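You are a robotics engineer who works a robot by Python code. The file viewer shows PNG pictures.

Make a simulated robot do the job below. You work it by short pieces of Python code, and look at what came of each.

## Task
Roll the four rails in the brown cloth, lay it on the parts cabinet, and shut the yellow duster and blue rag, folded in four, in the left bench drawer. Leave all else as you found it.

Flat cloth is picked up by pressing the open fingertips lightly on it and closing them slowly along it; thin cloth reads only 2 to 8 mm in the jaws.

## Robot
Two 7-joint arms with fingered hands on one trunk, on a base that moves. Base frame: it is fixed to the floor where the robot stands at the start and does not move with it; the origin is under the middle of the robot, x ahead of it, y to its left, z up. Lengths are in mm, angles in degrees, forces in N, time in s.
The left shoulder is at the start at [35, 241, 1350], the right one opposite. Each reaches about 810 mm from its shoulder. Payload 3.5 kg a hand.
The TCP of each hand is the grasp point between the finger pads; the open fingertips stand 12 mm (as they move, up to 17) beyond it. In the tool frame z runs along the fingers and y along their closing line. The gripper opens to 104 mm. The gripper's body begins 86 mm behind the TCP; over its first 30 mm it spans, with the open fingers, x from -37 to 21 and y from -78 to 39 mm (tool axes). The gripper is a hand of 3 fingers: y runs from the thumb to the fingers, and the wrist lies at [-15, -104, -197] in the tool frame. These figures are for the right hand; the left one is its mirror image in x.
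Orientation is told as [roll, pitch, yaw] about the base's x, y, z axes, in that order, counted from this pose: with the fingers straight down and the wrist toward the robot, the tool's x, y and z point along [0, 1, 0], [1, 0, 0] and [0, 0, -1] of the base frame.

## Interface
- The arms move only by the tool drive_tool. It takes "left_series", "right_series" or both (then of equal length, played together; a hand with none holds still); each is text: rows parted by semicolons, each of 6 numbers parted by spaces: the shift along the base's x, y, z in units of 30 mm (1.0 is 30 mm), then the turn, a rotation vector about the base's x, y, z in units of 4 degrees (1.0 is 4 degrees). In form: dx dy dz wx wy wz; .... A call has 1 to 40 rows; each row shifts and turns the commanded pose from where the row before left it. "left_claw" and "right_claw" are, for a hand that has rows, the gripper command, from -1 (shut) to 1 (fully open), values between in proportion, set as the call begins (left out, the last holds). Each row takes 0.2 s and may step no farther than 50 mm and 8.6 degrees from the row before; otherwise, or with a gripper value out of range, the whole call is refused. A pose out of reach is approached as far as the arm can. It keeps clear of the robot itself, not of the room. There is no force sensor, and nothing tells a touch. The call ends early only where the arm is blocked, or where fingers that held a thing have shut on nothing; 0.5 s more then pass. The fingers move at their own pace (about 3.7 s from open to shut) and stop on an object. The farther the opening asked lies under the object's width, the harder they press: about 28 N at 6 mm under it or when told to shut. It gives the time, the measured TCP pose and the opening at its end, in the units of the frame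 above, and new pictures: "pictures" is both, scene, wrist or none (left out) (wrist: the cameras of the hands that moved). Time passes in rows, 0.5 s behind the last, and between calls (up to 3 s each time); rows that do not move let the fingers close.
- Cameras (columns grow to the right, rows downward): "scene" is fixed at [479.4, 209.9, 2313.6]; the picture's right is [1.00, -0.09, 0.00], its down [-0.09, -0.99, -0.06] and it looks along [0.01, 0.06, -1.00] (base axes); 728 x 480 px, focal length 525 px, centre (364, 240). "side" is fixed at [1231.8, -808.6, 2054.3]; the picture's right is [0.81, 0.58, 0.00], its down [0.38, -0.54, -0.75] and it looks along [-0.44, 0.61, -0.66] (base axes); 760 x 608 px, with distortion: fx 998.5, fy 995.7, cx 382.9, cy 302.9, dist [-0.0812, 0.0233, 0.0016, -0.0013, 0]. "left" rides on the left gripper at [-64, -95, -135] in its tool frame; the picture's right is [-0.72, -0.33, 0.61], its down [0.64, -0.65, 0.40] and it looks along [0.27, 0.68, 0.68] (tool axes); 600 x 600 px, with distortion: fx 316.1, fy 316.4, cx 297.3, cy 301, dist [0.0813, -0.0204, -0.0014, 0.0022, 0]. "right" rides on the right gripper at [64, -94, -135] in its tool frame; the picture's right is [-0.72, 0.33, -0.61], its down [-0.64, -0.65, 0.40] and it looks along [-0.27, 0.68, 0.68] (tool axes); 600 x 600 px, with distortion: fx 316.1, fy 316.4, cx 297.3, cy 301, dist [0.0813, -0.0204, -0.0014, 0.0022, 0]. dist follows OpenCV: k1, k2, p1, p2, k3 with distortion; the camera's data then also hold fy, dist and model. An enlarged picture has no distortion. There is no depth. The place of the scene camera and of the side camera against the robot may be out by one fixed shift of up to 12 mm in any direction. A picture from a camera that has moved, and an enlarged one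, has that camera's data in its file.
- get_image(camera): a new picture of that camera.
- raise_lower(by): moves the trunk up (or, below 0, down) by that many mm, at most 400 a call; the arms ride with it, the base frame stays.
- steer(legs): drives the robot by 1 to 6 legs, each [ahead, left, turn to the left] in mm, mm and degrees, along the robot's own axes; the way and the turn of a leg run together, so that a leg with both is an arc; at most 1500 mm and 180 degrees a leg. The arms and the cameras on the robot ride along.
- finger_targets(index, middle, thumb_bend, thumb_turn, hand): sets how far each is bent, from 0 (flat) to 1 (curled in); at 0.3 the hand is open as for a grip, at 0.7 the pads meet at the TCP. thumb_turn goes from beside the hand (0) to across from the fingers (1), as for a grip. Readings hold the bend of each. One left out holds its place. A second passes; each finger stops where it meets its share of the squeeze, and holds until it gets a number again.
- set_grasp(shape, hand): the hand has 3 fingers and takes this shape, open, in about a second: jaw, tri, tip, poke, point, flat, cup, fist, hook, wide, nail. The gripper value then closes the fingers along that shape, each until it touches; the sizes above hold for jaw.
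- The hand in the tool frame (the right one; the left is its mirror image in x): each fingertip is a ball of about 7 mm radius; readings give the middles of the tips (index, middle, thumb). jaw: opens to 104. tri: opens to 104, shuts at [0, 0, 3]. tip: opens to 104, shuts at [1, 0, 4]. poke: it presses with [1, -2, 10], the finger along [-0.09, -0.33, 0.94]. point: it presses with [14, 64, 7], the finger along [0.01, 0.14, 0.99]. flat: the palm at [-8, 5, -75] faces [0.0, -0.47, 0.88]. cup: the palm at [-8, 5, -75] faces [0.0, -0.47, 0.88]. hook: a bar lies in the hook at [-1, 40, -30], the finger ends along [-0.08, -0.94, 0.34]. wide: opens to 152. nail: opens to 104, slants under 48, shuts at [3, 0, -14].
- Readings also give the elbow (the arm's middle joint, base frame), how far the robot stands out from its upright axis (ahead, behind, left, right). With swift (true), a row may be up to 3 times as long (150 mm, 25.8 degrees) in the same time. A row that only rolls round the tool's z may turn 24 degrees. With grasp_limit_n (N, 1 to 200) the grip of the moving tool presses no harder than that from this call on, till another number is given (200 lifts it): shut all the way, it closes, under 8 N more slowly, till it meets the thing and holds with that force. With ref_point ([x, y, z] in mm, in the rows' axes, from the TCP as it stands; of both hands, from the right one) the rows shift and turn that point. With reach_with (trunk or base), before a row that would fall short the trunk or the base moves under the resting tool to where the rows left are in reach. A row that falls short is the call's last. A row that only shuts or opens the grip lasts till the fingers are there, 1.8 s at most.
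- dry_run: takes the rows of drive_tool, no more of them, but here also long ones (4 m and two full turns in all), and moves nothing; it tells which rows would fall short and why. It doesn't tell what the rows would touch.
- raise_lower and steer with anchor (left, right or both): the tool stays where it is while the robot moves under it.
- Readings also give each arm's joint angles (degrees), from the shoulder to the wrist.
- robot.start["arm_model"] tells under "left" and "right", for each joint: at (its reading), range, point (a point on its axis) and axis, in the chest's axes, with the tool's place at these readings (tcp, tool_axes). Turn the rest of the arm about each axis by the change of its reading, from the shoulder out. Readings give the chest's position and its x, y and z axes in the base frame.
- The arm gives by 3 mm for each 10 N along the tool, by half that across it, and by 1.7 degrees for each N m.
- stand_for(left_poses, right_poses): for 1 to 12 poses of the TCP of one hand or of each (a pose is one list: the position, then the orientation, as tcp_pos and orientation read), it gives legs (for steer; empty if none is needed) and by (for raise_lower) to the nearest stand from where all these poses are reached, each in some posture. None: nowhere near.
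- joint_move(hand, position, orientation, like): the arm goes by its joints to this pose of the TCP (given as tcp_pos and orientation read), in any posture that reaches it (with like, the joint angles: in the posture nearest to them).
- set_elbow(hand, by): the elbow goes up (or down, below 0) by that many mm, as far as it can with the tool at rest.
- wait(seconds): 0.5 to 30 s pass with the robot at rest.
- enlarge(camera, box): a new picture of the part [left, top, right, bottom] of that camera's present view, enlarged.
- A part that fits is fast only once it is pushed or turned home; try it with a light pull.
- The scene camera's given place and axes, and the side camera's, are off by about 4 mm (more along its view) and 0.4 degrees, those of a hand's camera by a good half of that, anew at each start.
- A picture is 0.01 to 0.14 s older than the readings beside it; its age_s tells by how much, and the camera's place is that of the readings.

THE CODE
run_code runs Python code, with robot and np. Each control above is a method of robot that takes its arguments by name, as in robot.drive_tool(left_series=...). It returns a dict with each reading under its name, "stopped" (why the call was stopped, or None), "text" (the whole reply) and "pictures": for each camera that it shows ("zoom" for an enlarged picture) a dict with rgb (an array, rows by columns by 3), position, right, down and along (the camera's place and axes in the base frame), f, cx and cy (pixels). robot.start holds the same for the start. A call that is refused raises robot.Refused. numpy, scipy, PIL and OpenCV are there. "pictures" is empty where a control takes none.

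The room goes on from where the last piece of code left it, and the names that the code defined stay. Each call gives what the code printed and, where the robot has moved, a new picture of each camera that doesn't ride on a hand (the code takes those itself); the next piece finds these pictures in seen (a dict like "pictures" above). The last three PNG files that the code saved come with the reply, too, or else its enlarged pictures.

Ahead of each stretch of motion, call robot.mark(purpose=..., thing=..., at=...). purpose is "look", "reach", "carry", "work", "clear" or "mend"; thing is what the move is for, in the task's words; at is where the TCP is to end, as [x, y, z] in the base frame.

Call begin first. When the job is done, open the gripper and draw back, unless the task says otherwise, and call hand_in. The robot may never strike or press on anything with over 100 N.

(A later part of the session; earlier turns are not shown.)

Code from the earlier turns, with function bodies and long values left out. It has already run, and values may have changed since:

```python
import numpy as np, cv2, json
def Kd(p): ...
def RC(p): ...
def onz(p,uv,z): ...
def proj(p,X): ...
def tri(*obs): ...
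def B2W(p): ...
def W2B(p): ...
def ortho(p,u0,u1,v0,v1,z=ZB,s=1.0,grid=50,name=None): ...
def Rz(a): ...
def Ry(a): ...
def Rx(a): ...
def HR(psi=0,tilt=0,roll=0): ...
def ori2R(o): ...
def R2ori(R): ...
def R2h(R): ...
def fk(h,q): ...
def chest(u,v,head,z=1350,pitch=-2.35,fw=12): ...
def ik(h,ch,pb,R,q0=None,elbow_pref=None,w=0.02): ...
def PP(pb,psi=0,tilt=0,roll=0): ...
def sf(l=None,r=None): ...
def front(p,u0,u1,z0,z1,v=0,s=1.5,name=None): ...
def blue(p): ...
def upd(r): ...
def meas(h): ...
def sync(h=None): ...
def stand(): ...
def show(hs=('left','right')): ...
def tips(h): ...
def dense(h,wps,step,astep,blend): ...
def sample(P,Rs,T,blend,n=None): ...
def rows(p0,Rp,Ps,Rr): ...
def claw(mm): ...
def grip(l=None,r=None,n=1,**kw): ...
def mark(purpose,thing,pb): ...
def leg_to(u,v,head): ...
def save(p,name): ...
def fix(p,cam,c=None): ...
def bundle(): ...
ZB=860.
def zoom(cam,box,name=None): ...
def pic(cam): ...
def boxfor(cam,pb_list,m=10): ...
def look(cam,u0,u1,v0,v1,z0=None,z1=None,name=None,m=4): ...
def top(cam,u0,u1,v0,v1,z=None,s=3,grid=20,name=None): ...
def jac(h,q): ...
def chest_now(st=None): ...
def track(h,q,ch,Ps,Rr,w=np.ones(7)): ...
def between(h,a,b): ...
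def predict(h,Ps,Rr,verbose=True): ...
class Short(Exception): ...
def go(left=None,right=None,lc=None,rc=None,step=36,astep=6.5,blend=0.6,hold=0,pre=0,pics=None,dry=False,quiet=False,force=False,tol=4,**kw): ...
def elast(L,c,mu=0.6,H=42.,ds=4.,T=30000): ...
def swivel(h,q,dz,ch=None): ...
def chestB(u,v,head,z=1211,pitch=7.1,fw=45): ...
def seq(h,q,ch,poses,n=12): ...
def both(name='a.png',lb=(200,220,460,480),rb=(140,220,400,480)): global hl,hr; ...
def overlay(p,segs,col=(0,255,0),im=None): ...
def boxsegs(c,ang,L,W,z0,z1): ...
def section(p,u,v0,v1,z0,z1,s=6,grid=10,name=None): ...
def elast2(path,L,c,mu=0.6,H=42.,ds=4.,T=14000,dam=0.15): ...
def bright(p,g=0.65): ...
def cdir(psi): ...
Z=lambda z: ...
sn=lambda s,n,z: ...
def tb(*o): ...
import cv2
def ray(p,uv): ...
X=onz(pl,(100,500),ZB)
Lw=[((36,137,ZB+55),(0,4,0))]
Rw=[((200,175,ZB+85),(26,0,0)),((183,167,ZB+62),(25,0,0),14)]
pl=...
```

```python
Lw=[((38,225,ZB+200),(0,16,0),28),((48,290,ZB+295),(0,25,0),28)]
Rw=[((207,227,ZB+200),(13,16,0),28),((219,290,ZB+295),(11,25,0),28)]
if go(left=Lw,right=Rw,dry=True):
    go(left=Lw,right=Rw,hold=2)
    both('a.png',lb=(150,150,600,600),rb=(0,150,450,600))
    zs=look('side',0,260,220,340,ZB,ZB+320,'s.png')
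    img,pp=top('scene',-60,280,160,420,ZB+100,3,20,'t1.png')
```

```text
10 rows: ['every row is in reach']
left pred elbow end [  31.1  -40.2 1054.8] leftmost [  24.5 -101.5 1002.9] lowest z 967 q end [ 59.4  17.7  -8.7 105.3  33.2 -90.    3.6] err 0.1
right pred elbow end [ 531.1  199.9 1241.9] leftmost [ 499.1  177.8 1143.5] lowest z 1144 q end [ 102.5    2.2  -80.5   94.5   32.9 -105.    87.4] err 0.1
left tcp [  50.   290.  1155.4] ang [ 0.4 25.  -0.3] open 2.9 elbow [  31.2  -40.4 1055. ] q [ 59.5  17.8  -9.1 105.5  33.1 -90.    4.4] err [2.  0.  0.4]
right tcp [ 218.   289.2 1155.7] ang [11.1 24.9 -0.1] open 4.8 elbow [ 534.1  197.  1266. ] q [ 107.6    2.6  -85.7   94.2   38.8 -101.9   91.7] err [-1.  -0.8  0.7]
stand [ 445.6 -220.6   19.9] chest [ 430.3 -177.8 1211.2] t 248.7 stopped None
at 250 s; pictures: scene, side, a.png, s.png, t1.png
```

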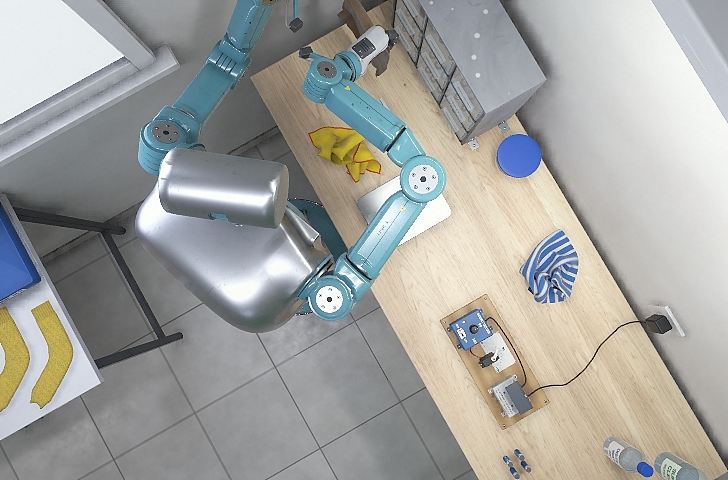

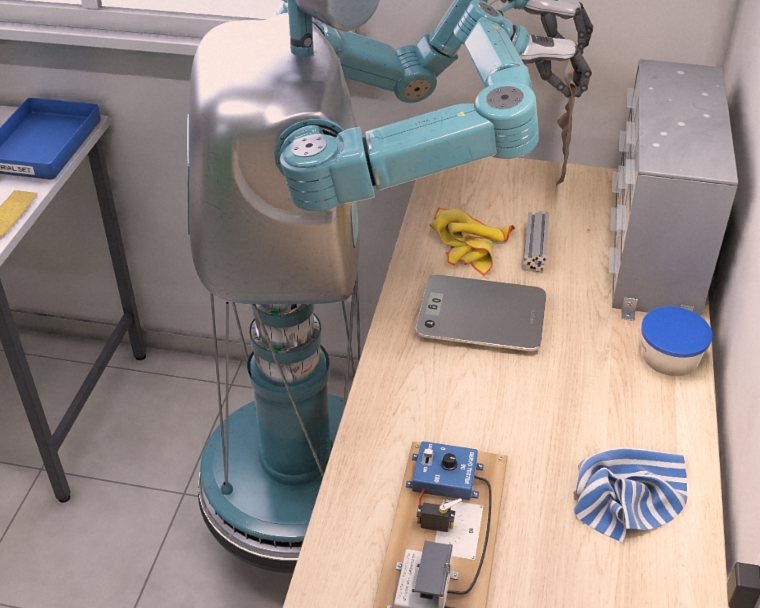

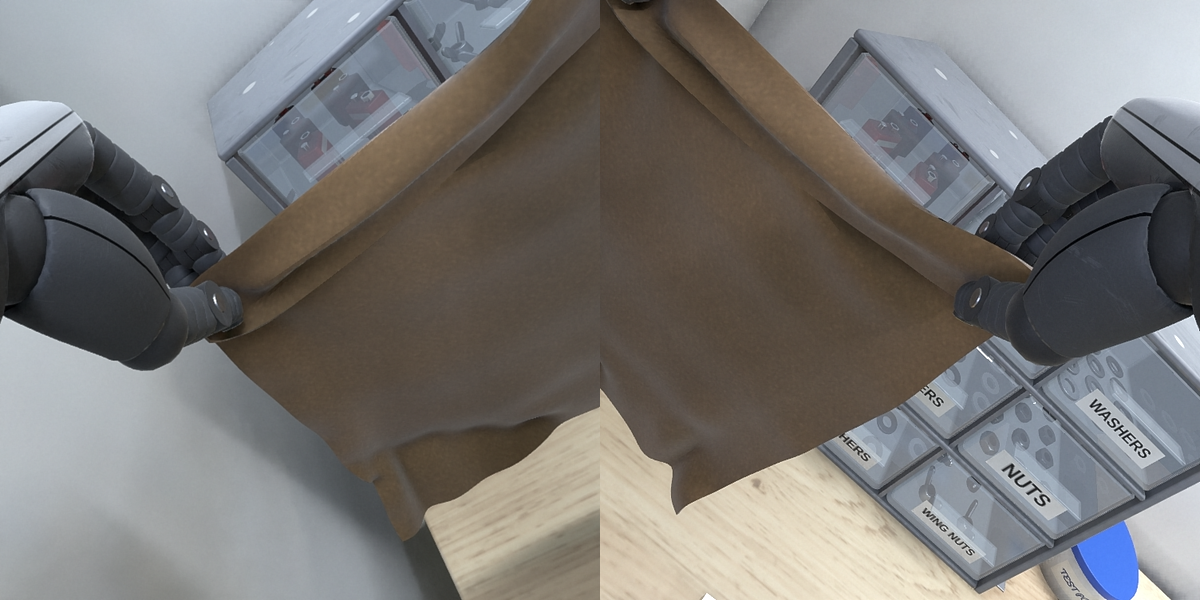

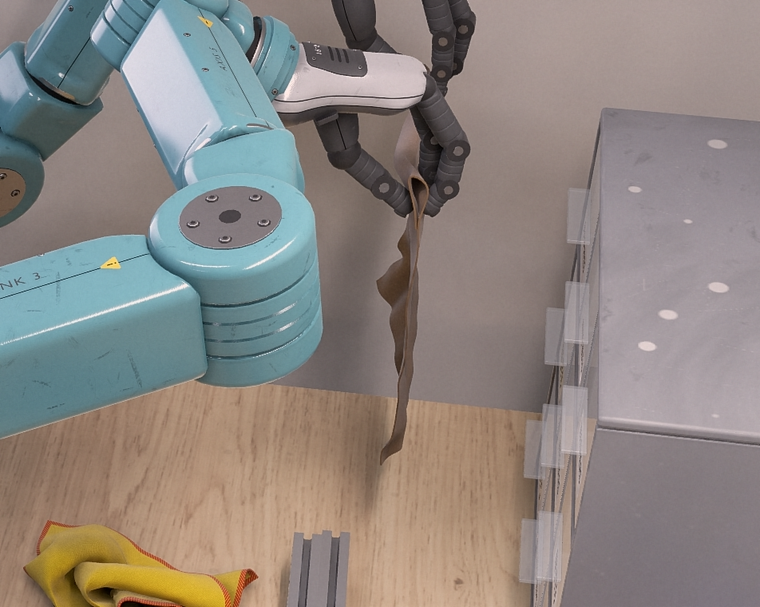

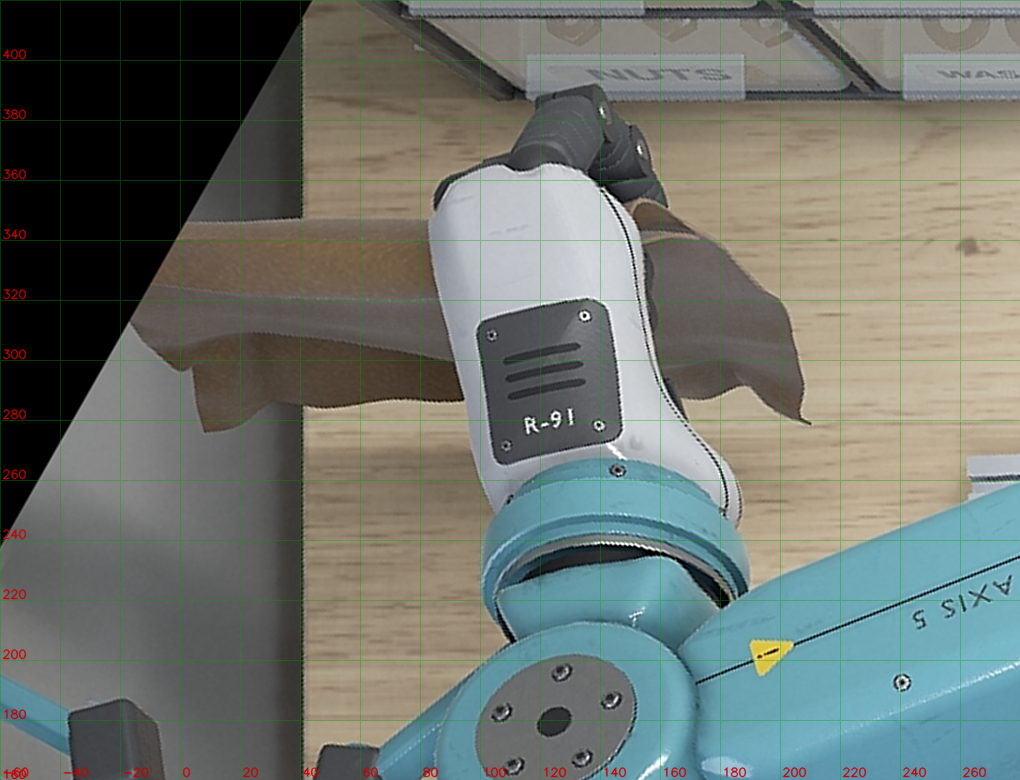

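```python
pl=pic('left'); pr=pic('right')
a1=front(bright(pl) if isinstance(bright(pl),dict) else pl,-30,280,ZB,ZB+340,v=289,s=2.2,name='fl.png')
a2=front(bright(pr) if isinstance(bright(pr),dict) else pr,-30,280,ZB,ZB+340,v=289,s=2.2,name='fr.png')
save(np.hstack([bright(pl)['rgb'] if isinstance(bright(pl),dict) else bright(pl),bright(pr)['rgb'] if isinstance(bright(pr),dict) else bright(pr)]),'lr.png')
```

```text
at 251 s; pictures: fl.png, fr.png, lr.png
```

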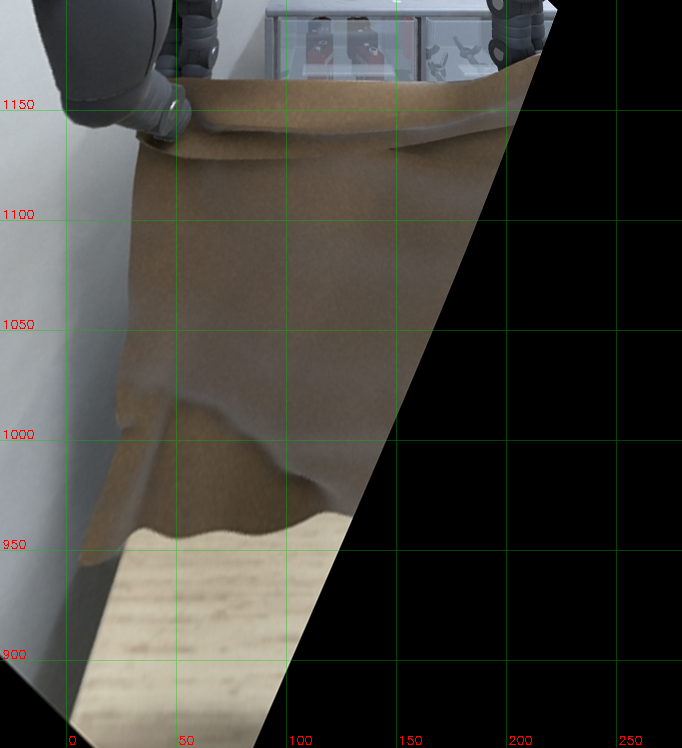

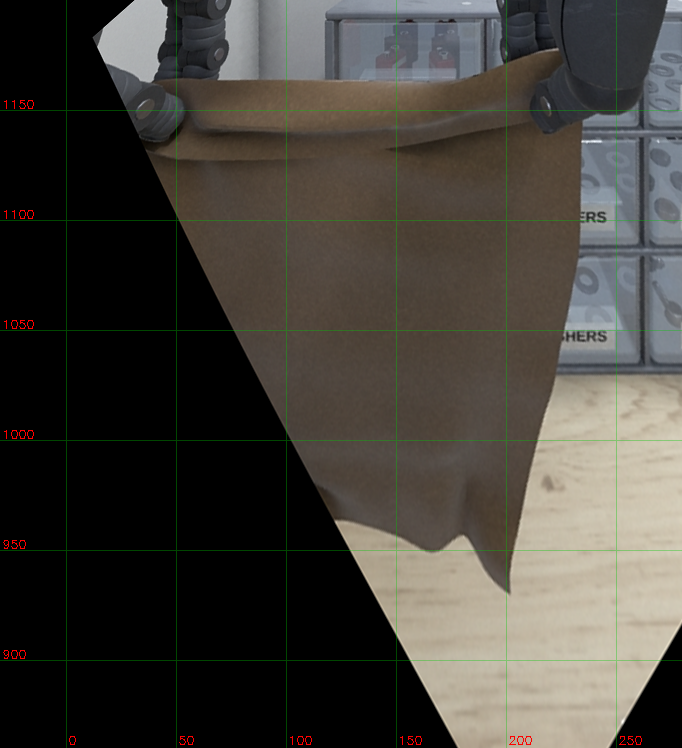

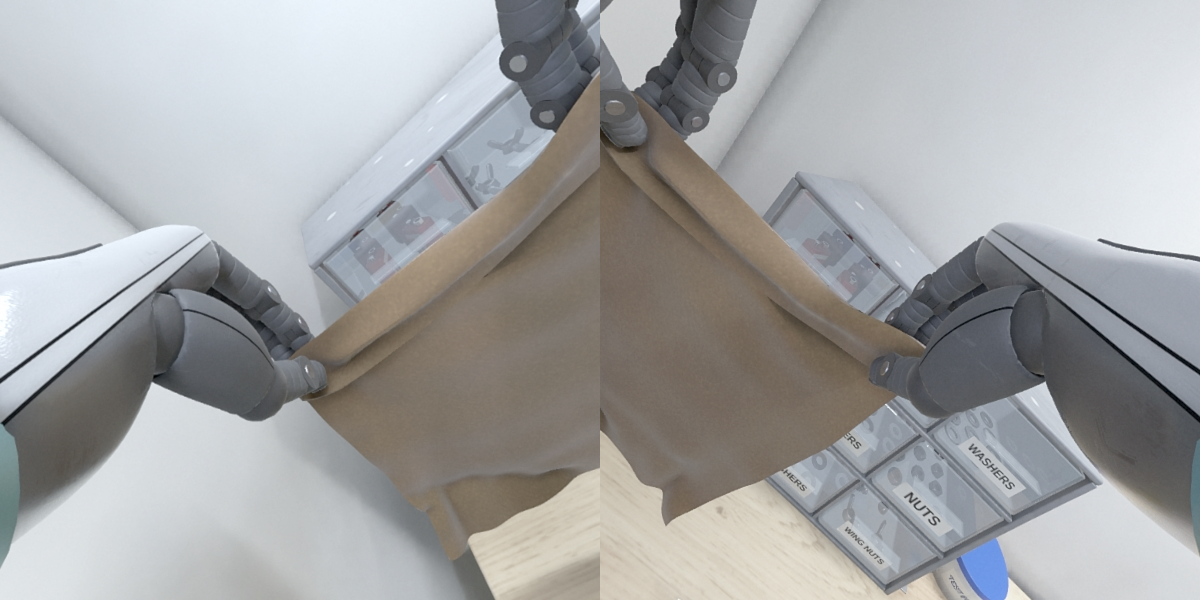

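```python
print('right bottom',tri((pr,(68,526)),(zs,(381,464)))[1],tb((pr,(68,526)),(zs,(381,464))))
sc=W2B(np.array(pp['position'])); print('scene cam',sc)
def fromtop(pp,u,v,z): return proj(pp,B2W(np.array([u,v,z],float)))[0]
print('right bottom',tb((pr,(68,526)),(pp,fromtop(pp,210,279,ZB+100))))
print('left bottom',tri((pl,(453,560)),(pp,fromtop(pp,8,276,ZB+100)))[1],tb((pl,(453,560)),(pp,fromtop(pp,8,276,ZB+100))))
print('left kink',tri((pl,(415,503)),(pp,fromtop(pp,1,296,ZB+100)))[1],tb((pl,(415,503)),(pp,fromtop(pp,1,296,ZB+100))))
print('apex right', tb((zs,(416,176)),(pp,fromtop(pp,157,353,ZB+100))))
z1=zoom('left',[380,400,600,600]); save(bright(z1),'l.png')
z2=zoom('right',[0,380,200,580]); save(bright(z2),'r.png')
look('side',30,240,260,320,ZB+60,ZB+330,'s.png')
```

```text
right bottom [3.0, 3.0] [202.8 292.9  70.1]
scene cam [ 637.4    3.6 2319.4]
right bottom [203.3 283.8  80.3]
left bottom [1.8, 1.8] [ 19.6 271.2 120.8]
left kink [1.3, 1.3] [ 30.9 282.  166.7]
apex right [236.6 293.3 323.5]
at 251 s; pictures: l.png, r.png, s.png
```

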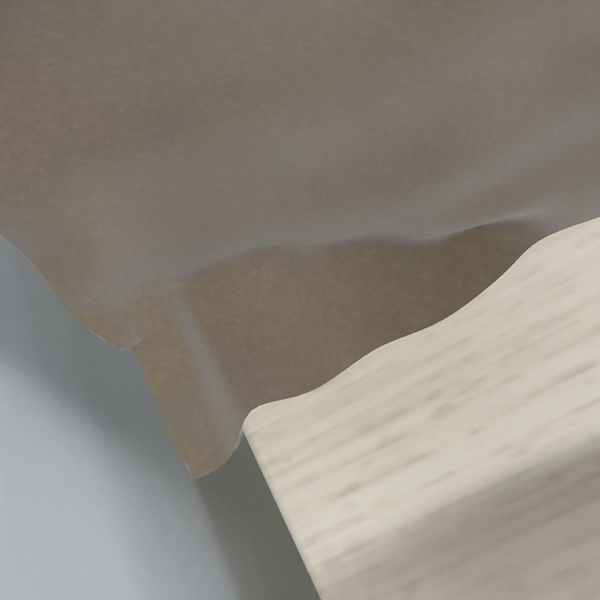

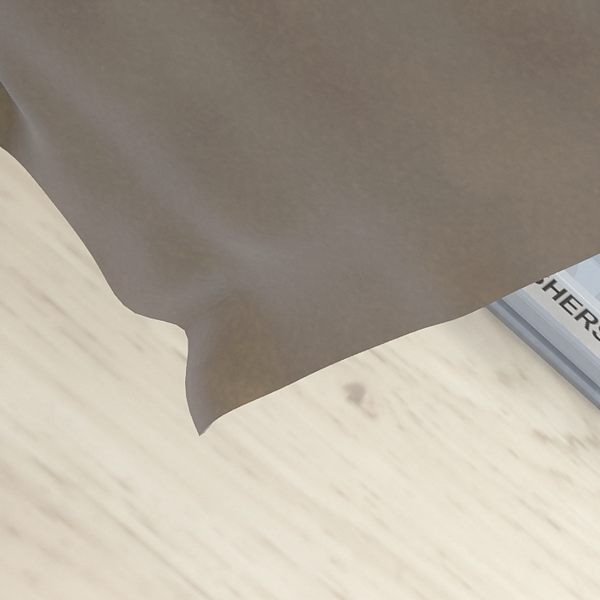

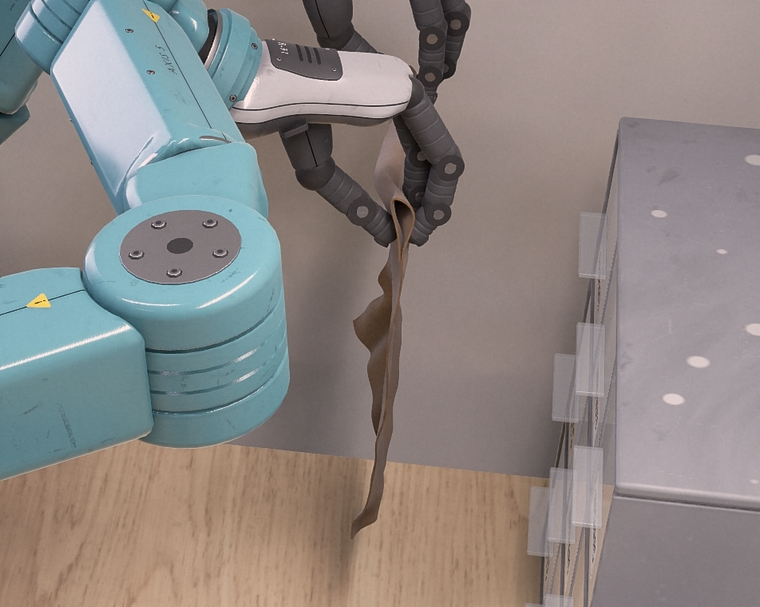

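```python
mark('work','brown cloth',(238,232,ZB+225))
Lw=[((150,250,ZB+262),(0,25,0),24),((236,232,ZB+232),(0,25,0),18)]
Rw=[((317,250,ZB+285),(11,25,0),24),((401,232,ZB+268),(11,25,0),18)]
if go(left=Lw,right=Rw,dry=True):
    go(left=Lw,right=Rw,hold=3)
    pl=pic('left'); pr=pic('right')
    save(np.hstack([bright(pl)['rgb'] if isinstance(bright(pl),dict) else bright(pl),bright(pr)['rgb'] if isinstance(bright(pr),dict) else bright(pr)]),'lr.png')
    front(pl,180,460,ZB-20,ZB+300,v=228,s=2.2,name='fl.png'); front(pr,180,460,ZB-20,ZB+300,v=228,s=2.2,name='fr.png')
```

```text
12 rows: ['every row is in reach']
left pred elbow end [112.  -49.4 990.5] leftmost [  31.8  -41.7 1052.4] lowest z 990 q end [ 46.3   5.7 -32.1 130.3   8.5 -99.8  23.8] err 0.0
right pred elbow end [ 679.8  219.4 1263.5] leftmost [ 539.4  199.4 1265.4] lowest z 1257 q end [ 108.2   30.8  -86.2  141.1   45.4 -114.9  106.3] err 0.2
left tcp [ 237.6  232.1 1091.7] ang [ 0.4 25.  -0.2] open 2.9 elbow [  72.2  -46.8 1013. ] q [ 51.8  13.1 -38.5 130.2  13.4 -98.1  34.2] err [ 1.6  0.1 -0.3]
right tcp [ 400.3  231.2 1128. ] ang [11.1 24.9 -0.2] open 4.8 elbow [ 681.5  193.2 1341. ] q [ 127.    29.2 -103.   141.    53.9 -101.8  118. ] err [-0.7 -0.8  0. ]
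stand [ 445.6 -220.6   19.9] chest [ 430.4 -177.7 1211.2] t 253.6 stopped None
at 254 s; pictures: scene, side, lr.png, fl.png, fr.png
```

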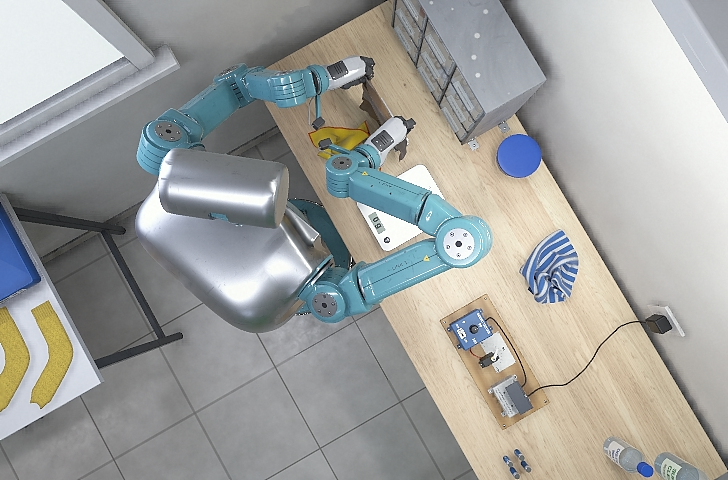

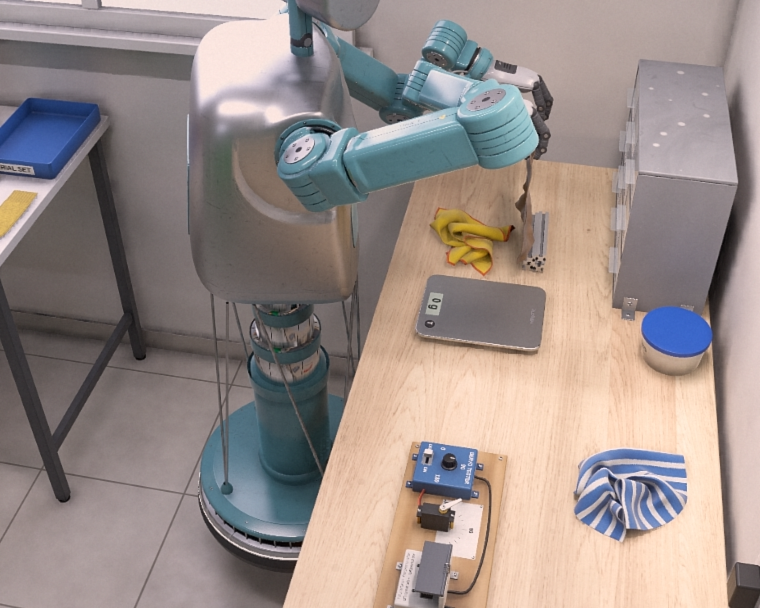

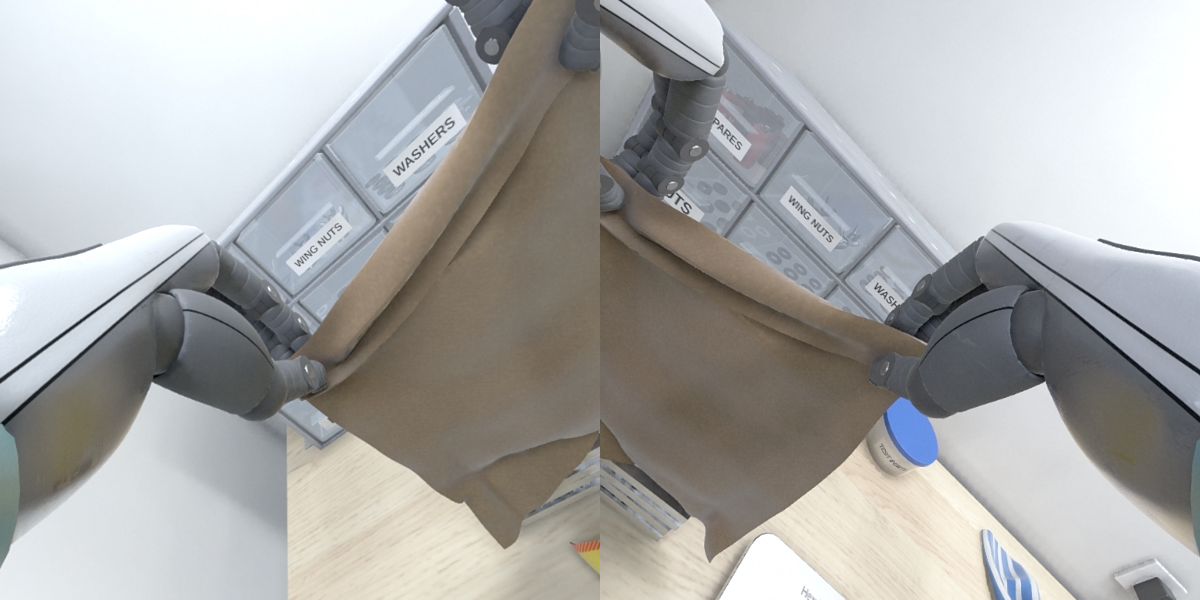

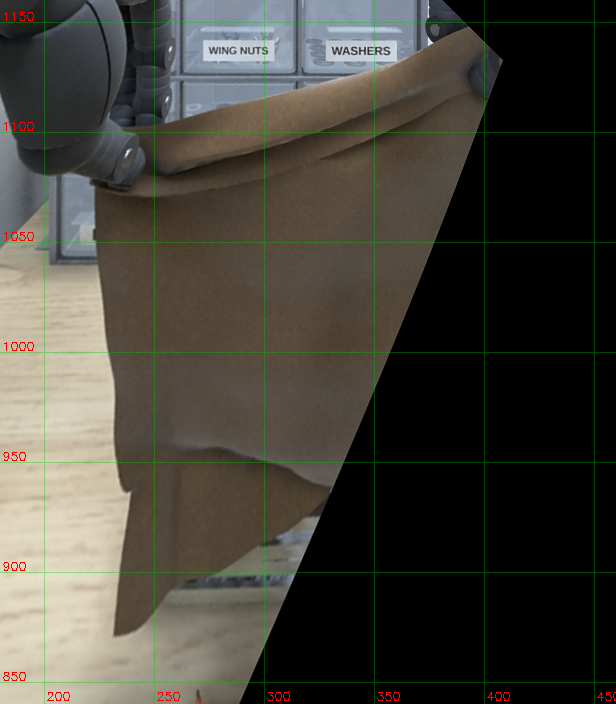

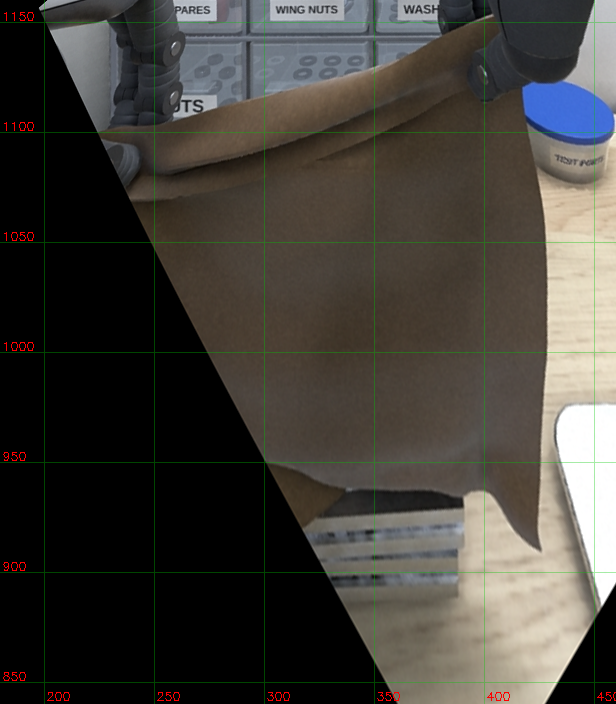

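```python
zs=look('side',210,440,190,300,ZB,ZB+150,'s.png')
z1=zoom('left',[420,390,600,570]); z2=zoom('right',[0,390,180,570])
g=lambda p: bright(p)['rgb'] if isinstance(bright(p),dict) else bright(p)
save(np.hstack([g(z1),g(z2)]),'lr.png')
img,pp=top('scene',180,470,160,330,ZB+50,3,10,'t1.png')
```

```text
at 258 s; pictures: s.png, lr.png, t1.png
```

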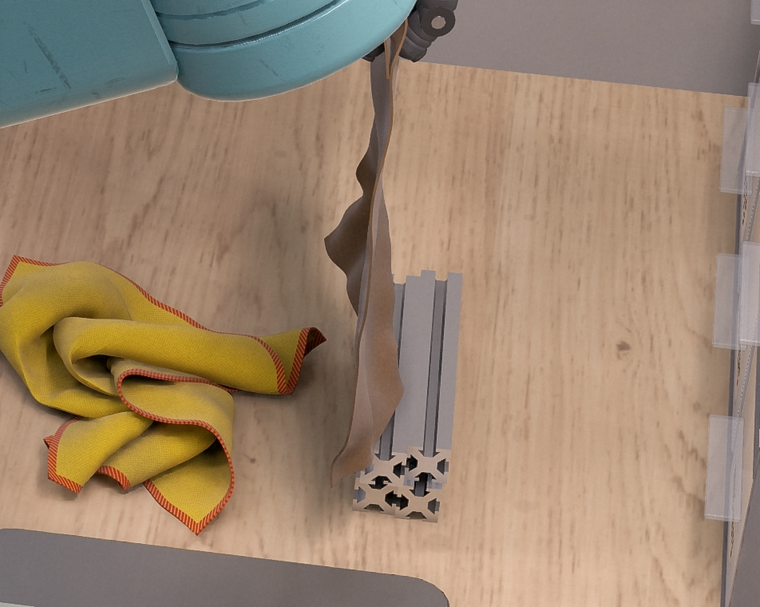

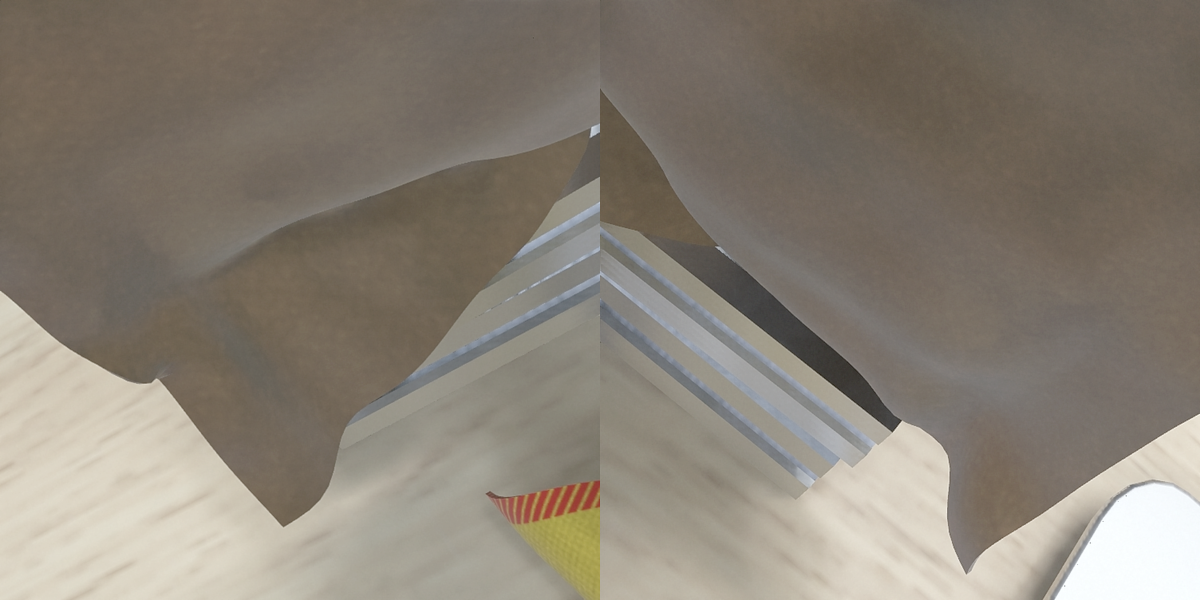

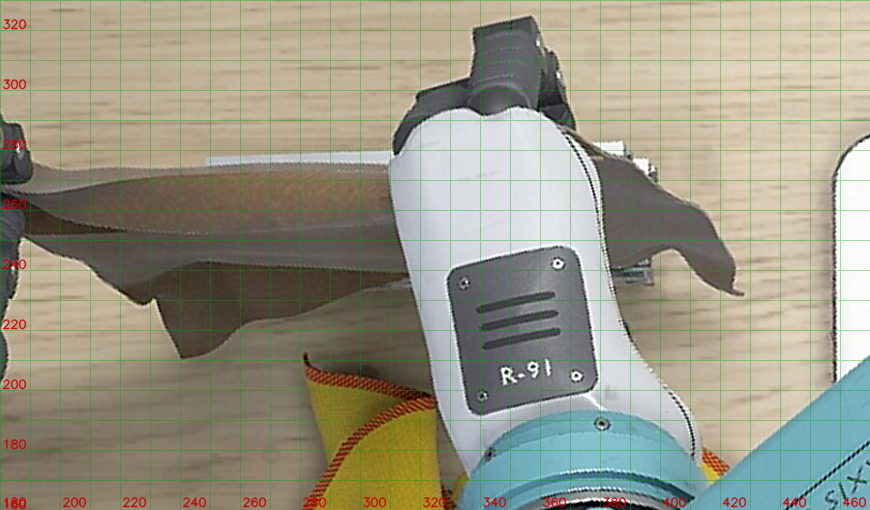

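```python
print('L',tb((z1,(283,526)),(pp,fromtop(pp,240,211,ZB+50)),(zs,(324,238))))
print('R',tb((z2,(367,574)),(pp,fromtop(pp,427,232,ZB+50)),(zs,(332,485))))
print('M',tb((z2,(301,420)),(pp,fromtop(pp,404,247,ZB+50))), tb((z2,(250,368)),(zs,(403,390))), tri((z2,(250,368)),(zs,(403,390)))[1])
print('M2',tb((z2,(118,246)),(z1,(590,135))),tri((z2,(118,246)),(z1,(590,135)))[1])
print('kink',tb((z1,(158,378)),(pp,fromtop(pp,231,231,ZB+50))))
```

```text
L [239.8 211.1  46.3]
R [427.  232.6  42.4]
M [397.7 253.1  24.2] [372.9 251.   53.4] [10.1, 10.1]
M2 [334.4 248.7  40.8] [0.4, 0.4]
kink [239.5 226.6  77.3]
at 258 s; pictures: none, as the robot has not moved
```

```python
def two(ws,ul=224,ur=388,dz=36,pl_=0,pr_=11):
    return [((ul,v,ZB+z),(pl_,t,0),st) for v,z,t,st in ws],[((ur,v,ZB+z+dz),(pr_,t,0),st) for v,z,t,st in ws]
Lw,Rw=two([(213,236,18,10),(212,217,18,8),(234,199,18,8),(262,190,20,10)])
mark('work','brown cloth',(224,365,ZB+30))
if go(left=Lw,right=Rw,dry=True):
    go(left=Lw,right=Rw,hold=1)
    zs=look('side',210,440,190,330,ZB,ZB+150,'s.png')
    pl=pic('left'); pr=pic('right'); save(np.hstack([g(pl),g(pr)]),'lr.png')
```

```text
14 rows: ['every row is in reach']
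left pred elbow end [  71.3  -53.4 1007.4] leftmost [  66.   -48.9 1015.2] lowest z 1007 q end [ 50.2  13.7 -38.2 120.6  15.6 -91.4  31.1] err 0.1
right pred elbow end [ 682.6  205.3 1313.9] leftmost [ 667.3  196.6 1337.8] lowest z 1314 q end [ 121.4   30.1 -107.5  133.8   49.   -94.4  114.3] err 0.2
left tcp [ 225.3  261.8 1049. ] ang [-0.1 19.7  0.1] open 2.9 elbow [  72.8  -52.6 1006. ] q [ 50.3  13.4 -38.1 120.5  15.6 -91.8  30.9] err [ 1.3 -0.2 -1. ]
right tcp [ 387.8  260.9 1085.7] ang [11.  19.7 -0.1] open 4.8 elbow [ 681.4  205.2 1313. ] q [ 121.4   29.9 -107.1  133.7   49.6  -94.6  114.1] err [-0.2 -1.1 -0.3]
stand [ 445.6 -220.6   19.9] chest [ 430.2 -177.7 1210.4] t 261.3 stopped None
at 262 s; pictures: scene, side, s.png, lr.png
```

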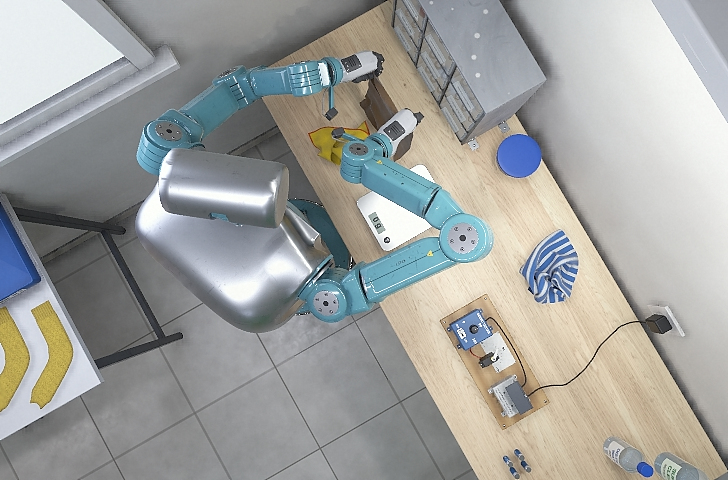

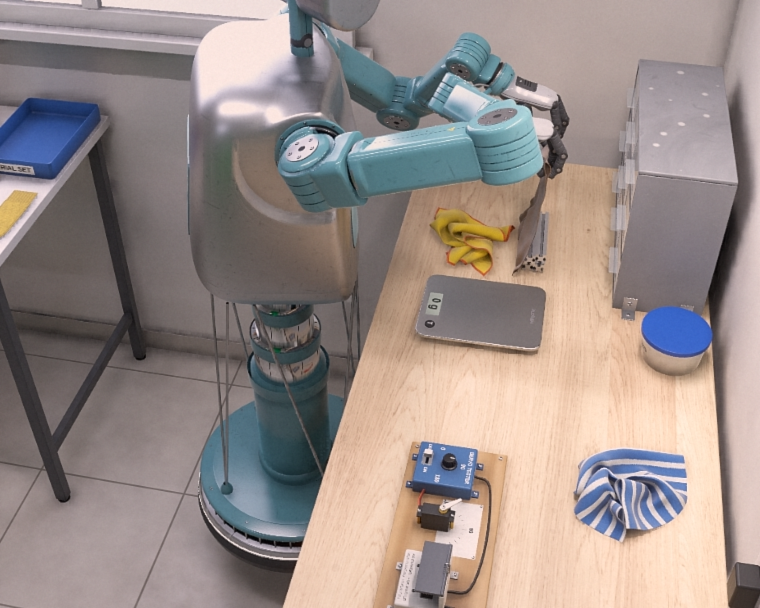

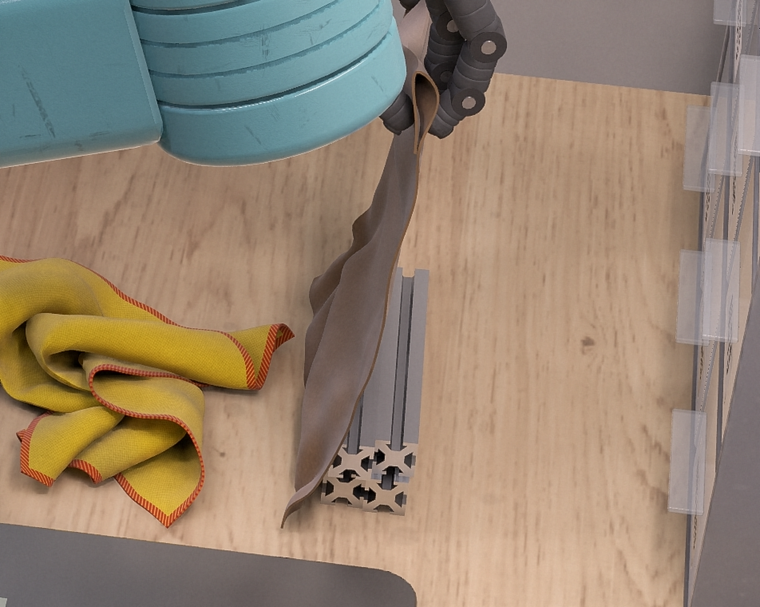

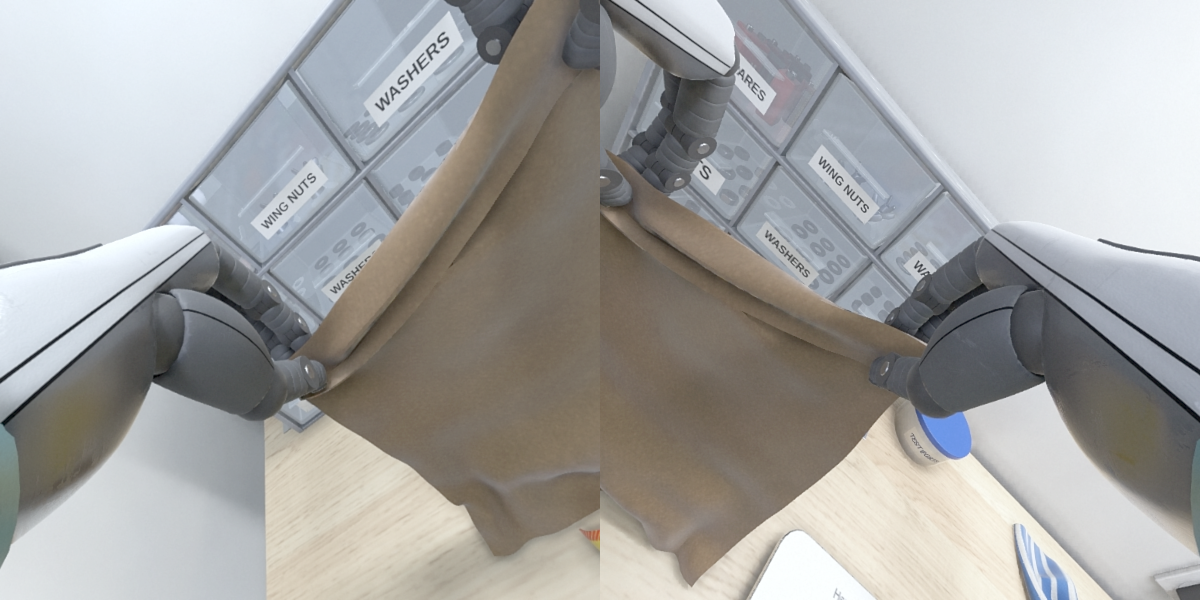

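```python
Lw,Rw=two([(290,158,24,12),(322,118,28,12),(348,78,30,12)],ul=226,ur=391,dz=33)
if go(left=Lw,right=Rw,dry=True):
    go(left=Lw,right=Rw,hold=1)
    zs=look('side',210,440,190,400,ZB,ZB+110,'s.png')
    pl=pic('left'); pr=pic('right'); save(np.hstack([g(pl),g(pr)]),'lr.png')
    img,pp=top('scene',180,470,160,420,ZB+30,3,10,'t1.png')
```

```text
14 rows: ['every row is in reach']
left pred elbow end [ 96.7 -81.7 970.8] leftmost [  72.2  -54.1 1005.1] lowest z 971 q end [ 41.   11.3 -43.4  96.9  -0.3 -53.7  33.4] err 0.2
right pred elbow end [ 674.4  224.  1233.8] leftmost [ 674.4  224.  1233.8] lowest z 1234 q end [ 105.9   29.1 -124.9  120.    15.6  -86.6  121.5] err 0.2
left tcp [226.7 347.8 936.8] ang [-0.2 29.8  0.1] open 2.9 elbow [ 99.6 -83.3 972. ] q [ 40.3  10.9 -43.   96.3  -0.5 -53.1  32.6] err [ 0.7 -0.2 -1.2]
right tcp [390.  346.8 970.6] ang [11.  30.  -0.1] open 4.8 elbow [ 673.1  223.3 1232. ] q [ 104.8   28.9 -124.5  119.6   15.2  -87.   121.3] err [-1.  -1.2 -0.4]
stand [ 445.6 -220.6   19.9] chest [ 430.5 -178.5 1213.4] t 269.1 stopped None
at 269 s; pictures: scene, side, s.png, lr.png, t1.png
```

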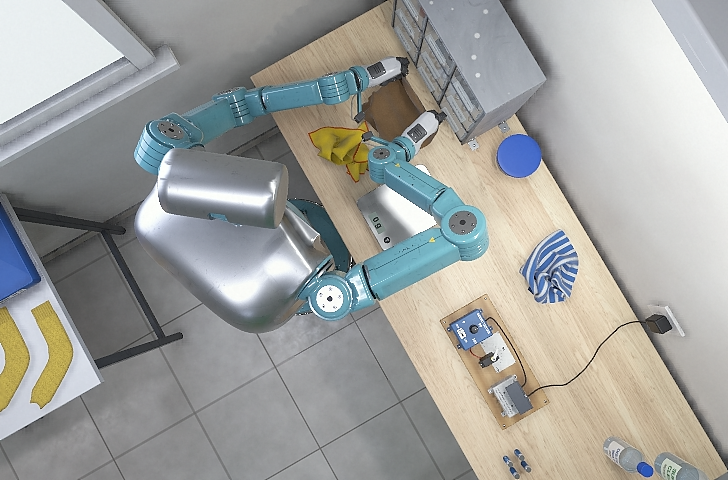

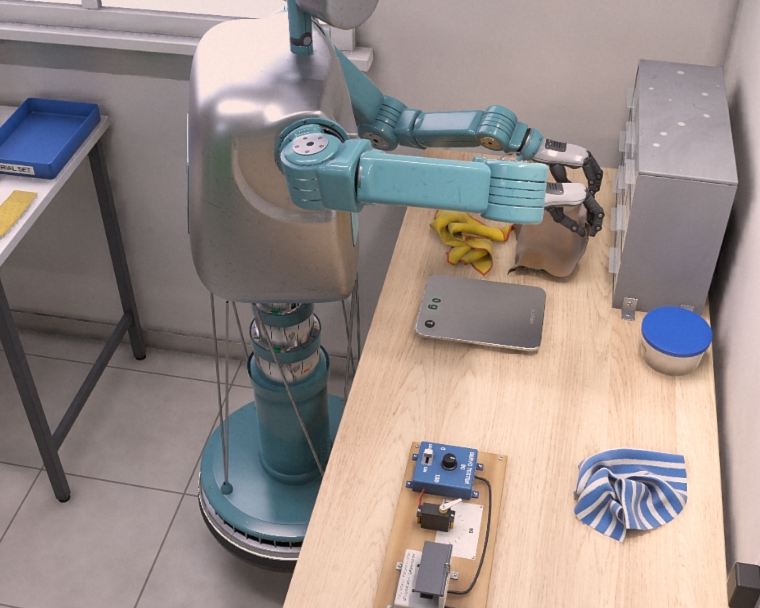

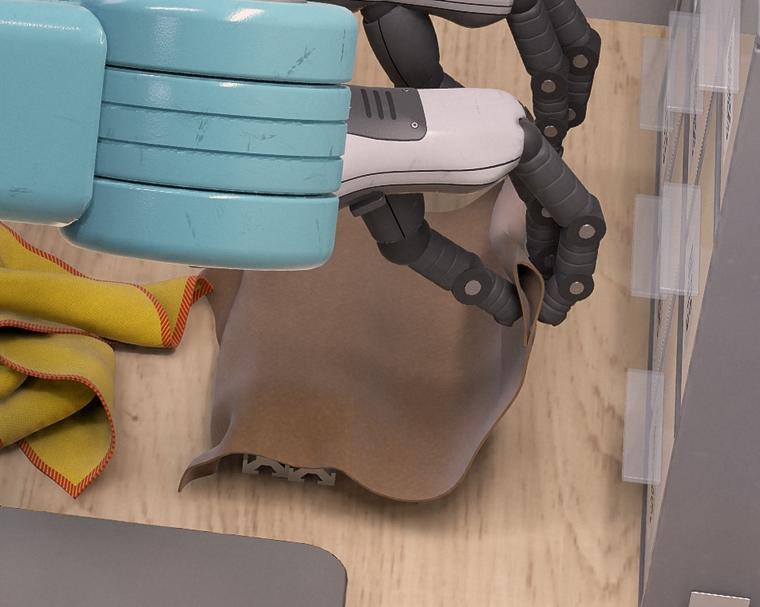

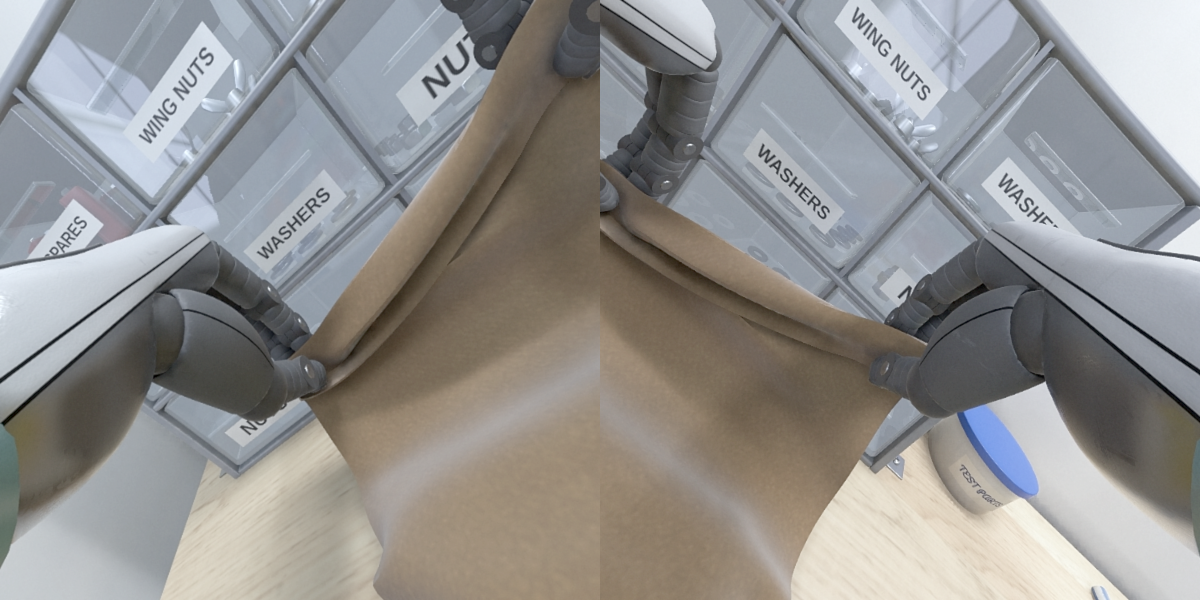

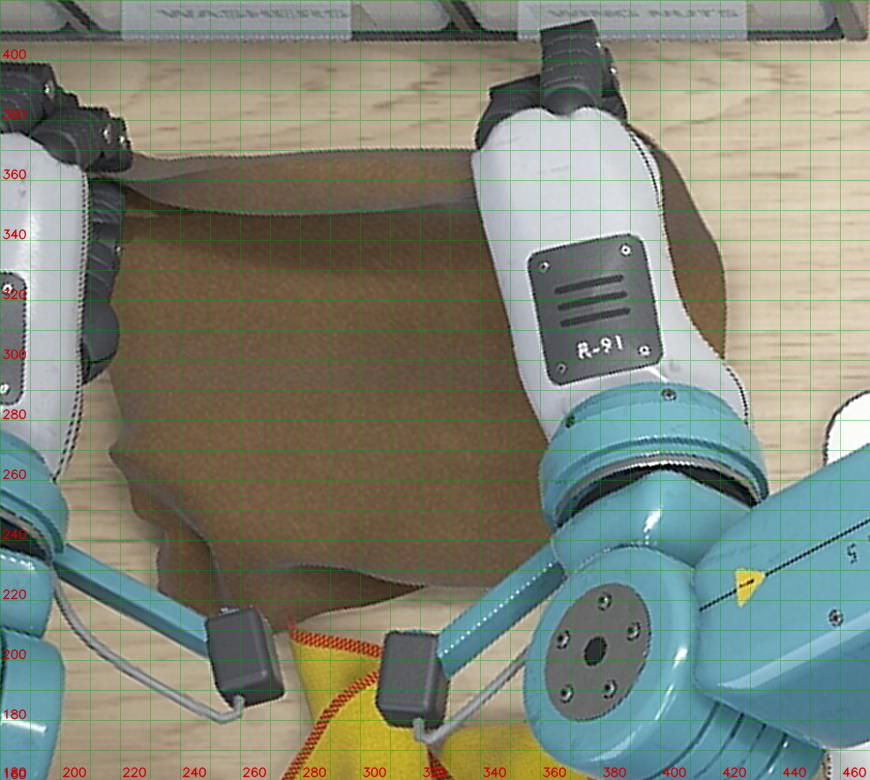

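```python
Lw=[((226,364,ZB+48),(0,26,0),10),((226,368,ZB+26),(0,22,0),8)]
Rw=[((392,364,ZB+76),(10,27,0),10),((394,367,ZB+44),(8,22,0),8)]
go(left=Lw,right=Rw)
mark('clear','brown cloth',(226,350,ZB+100))
grip(l=20,r=20)
zs=look('side',210,440,190,400,ZB,ZB+110,'s.png')
both('a.png')
```

```text
left tcp [227.6 367.9 885.4] ang [-0.1 21.8 -0.1] open 2.9 elbow [112.5 -59.5 981. ] q [ 44.5   7.1 -44.3  82.5   4.7 -51.5  29.9] err [ 1.6 -0.1 -0.6]
right tcp [393.2 366.3 904. ] ang [ 7.9 22.   0. ] open 4.8 elbow [ 664.1  225.1 1201. ] q [  99.    27.2 -124.6  108.2   19.4  -78.   120.8] err [-0.8 -0.7  0. ]
stand [ 445.6 -220.6   19.9] chest [ 430.3 -177.7 1211.1] t 271.4 stopped None
left tcp [226.6 367.4 885.5] ang [-0.1 21.9 -0.1] open 19.8 elbow [112.1 -60.4 981. ] q [ 44.4   7.2 -44.3  82.5   4.7 -51.5  29.9] err [ 0.6 -0.6 -0.5]
right tcp [393.7 364.4 904.2] ang [ 7.9 22.   0. ] open 20.5 elbow [ 664.1  225.1 1202. ] q [  99.    27.3 -124.7  108.6   19.3  -78.3  121. ] err [-0.3 -2.6  0.2]
stand [ 445.6 -220.6   19.9] chest [ 430.3 -178.3 1211.1] t 272.9 stopped None
at 273 s; pictures: scene, side, s.png, a.png
```

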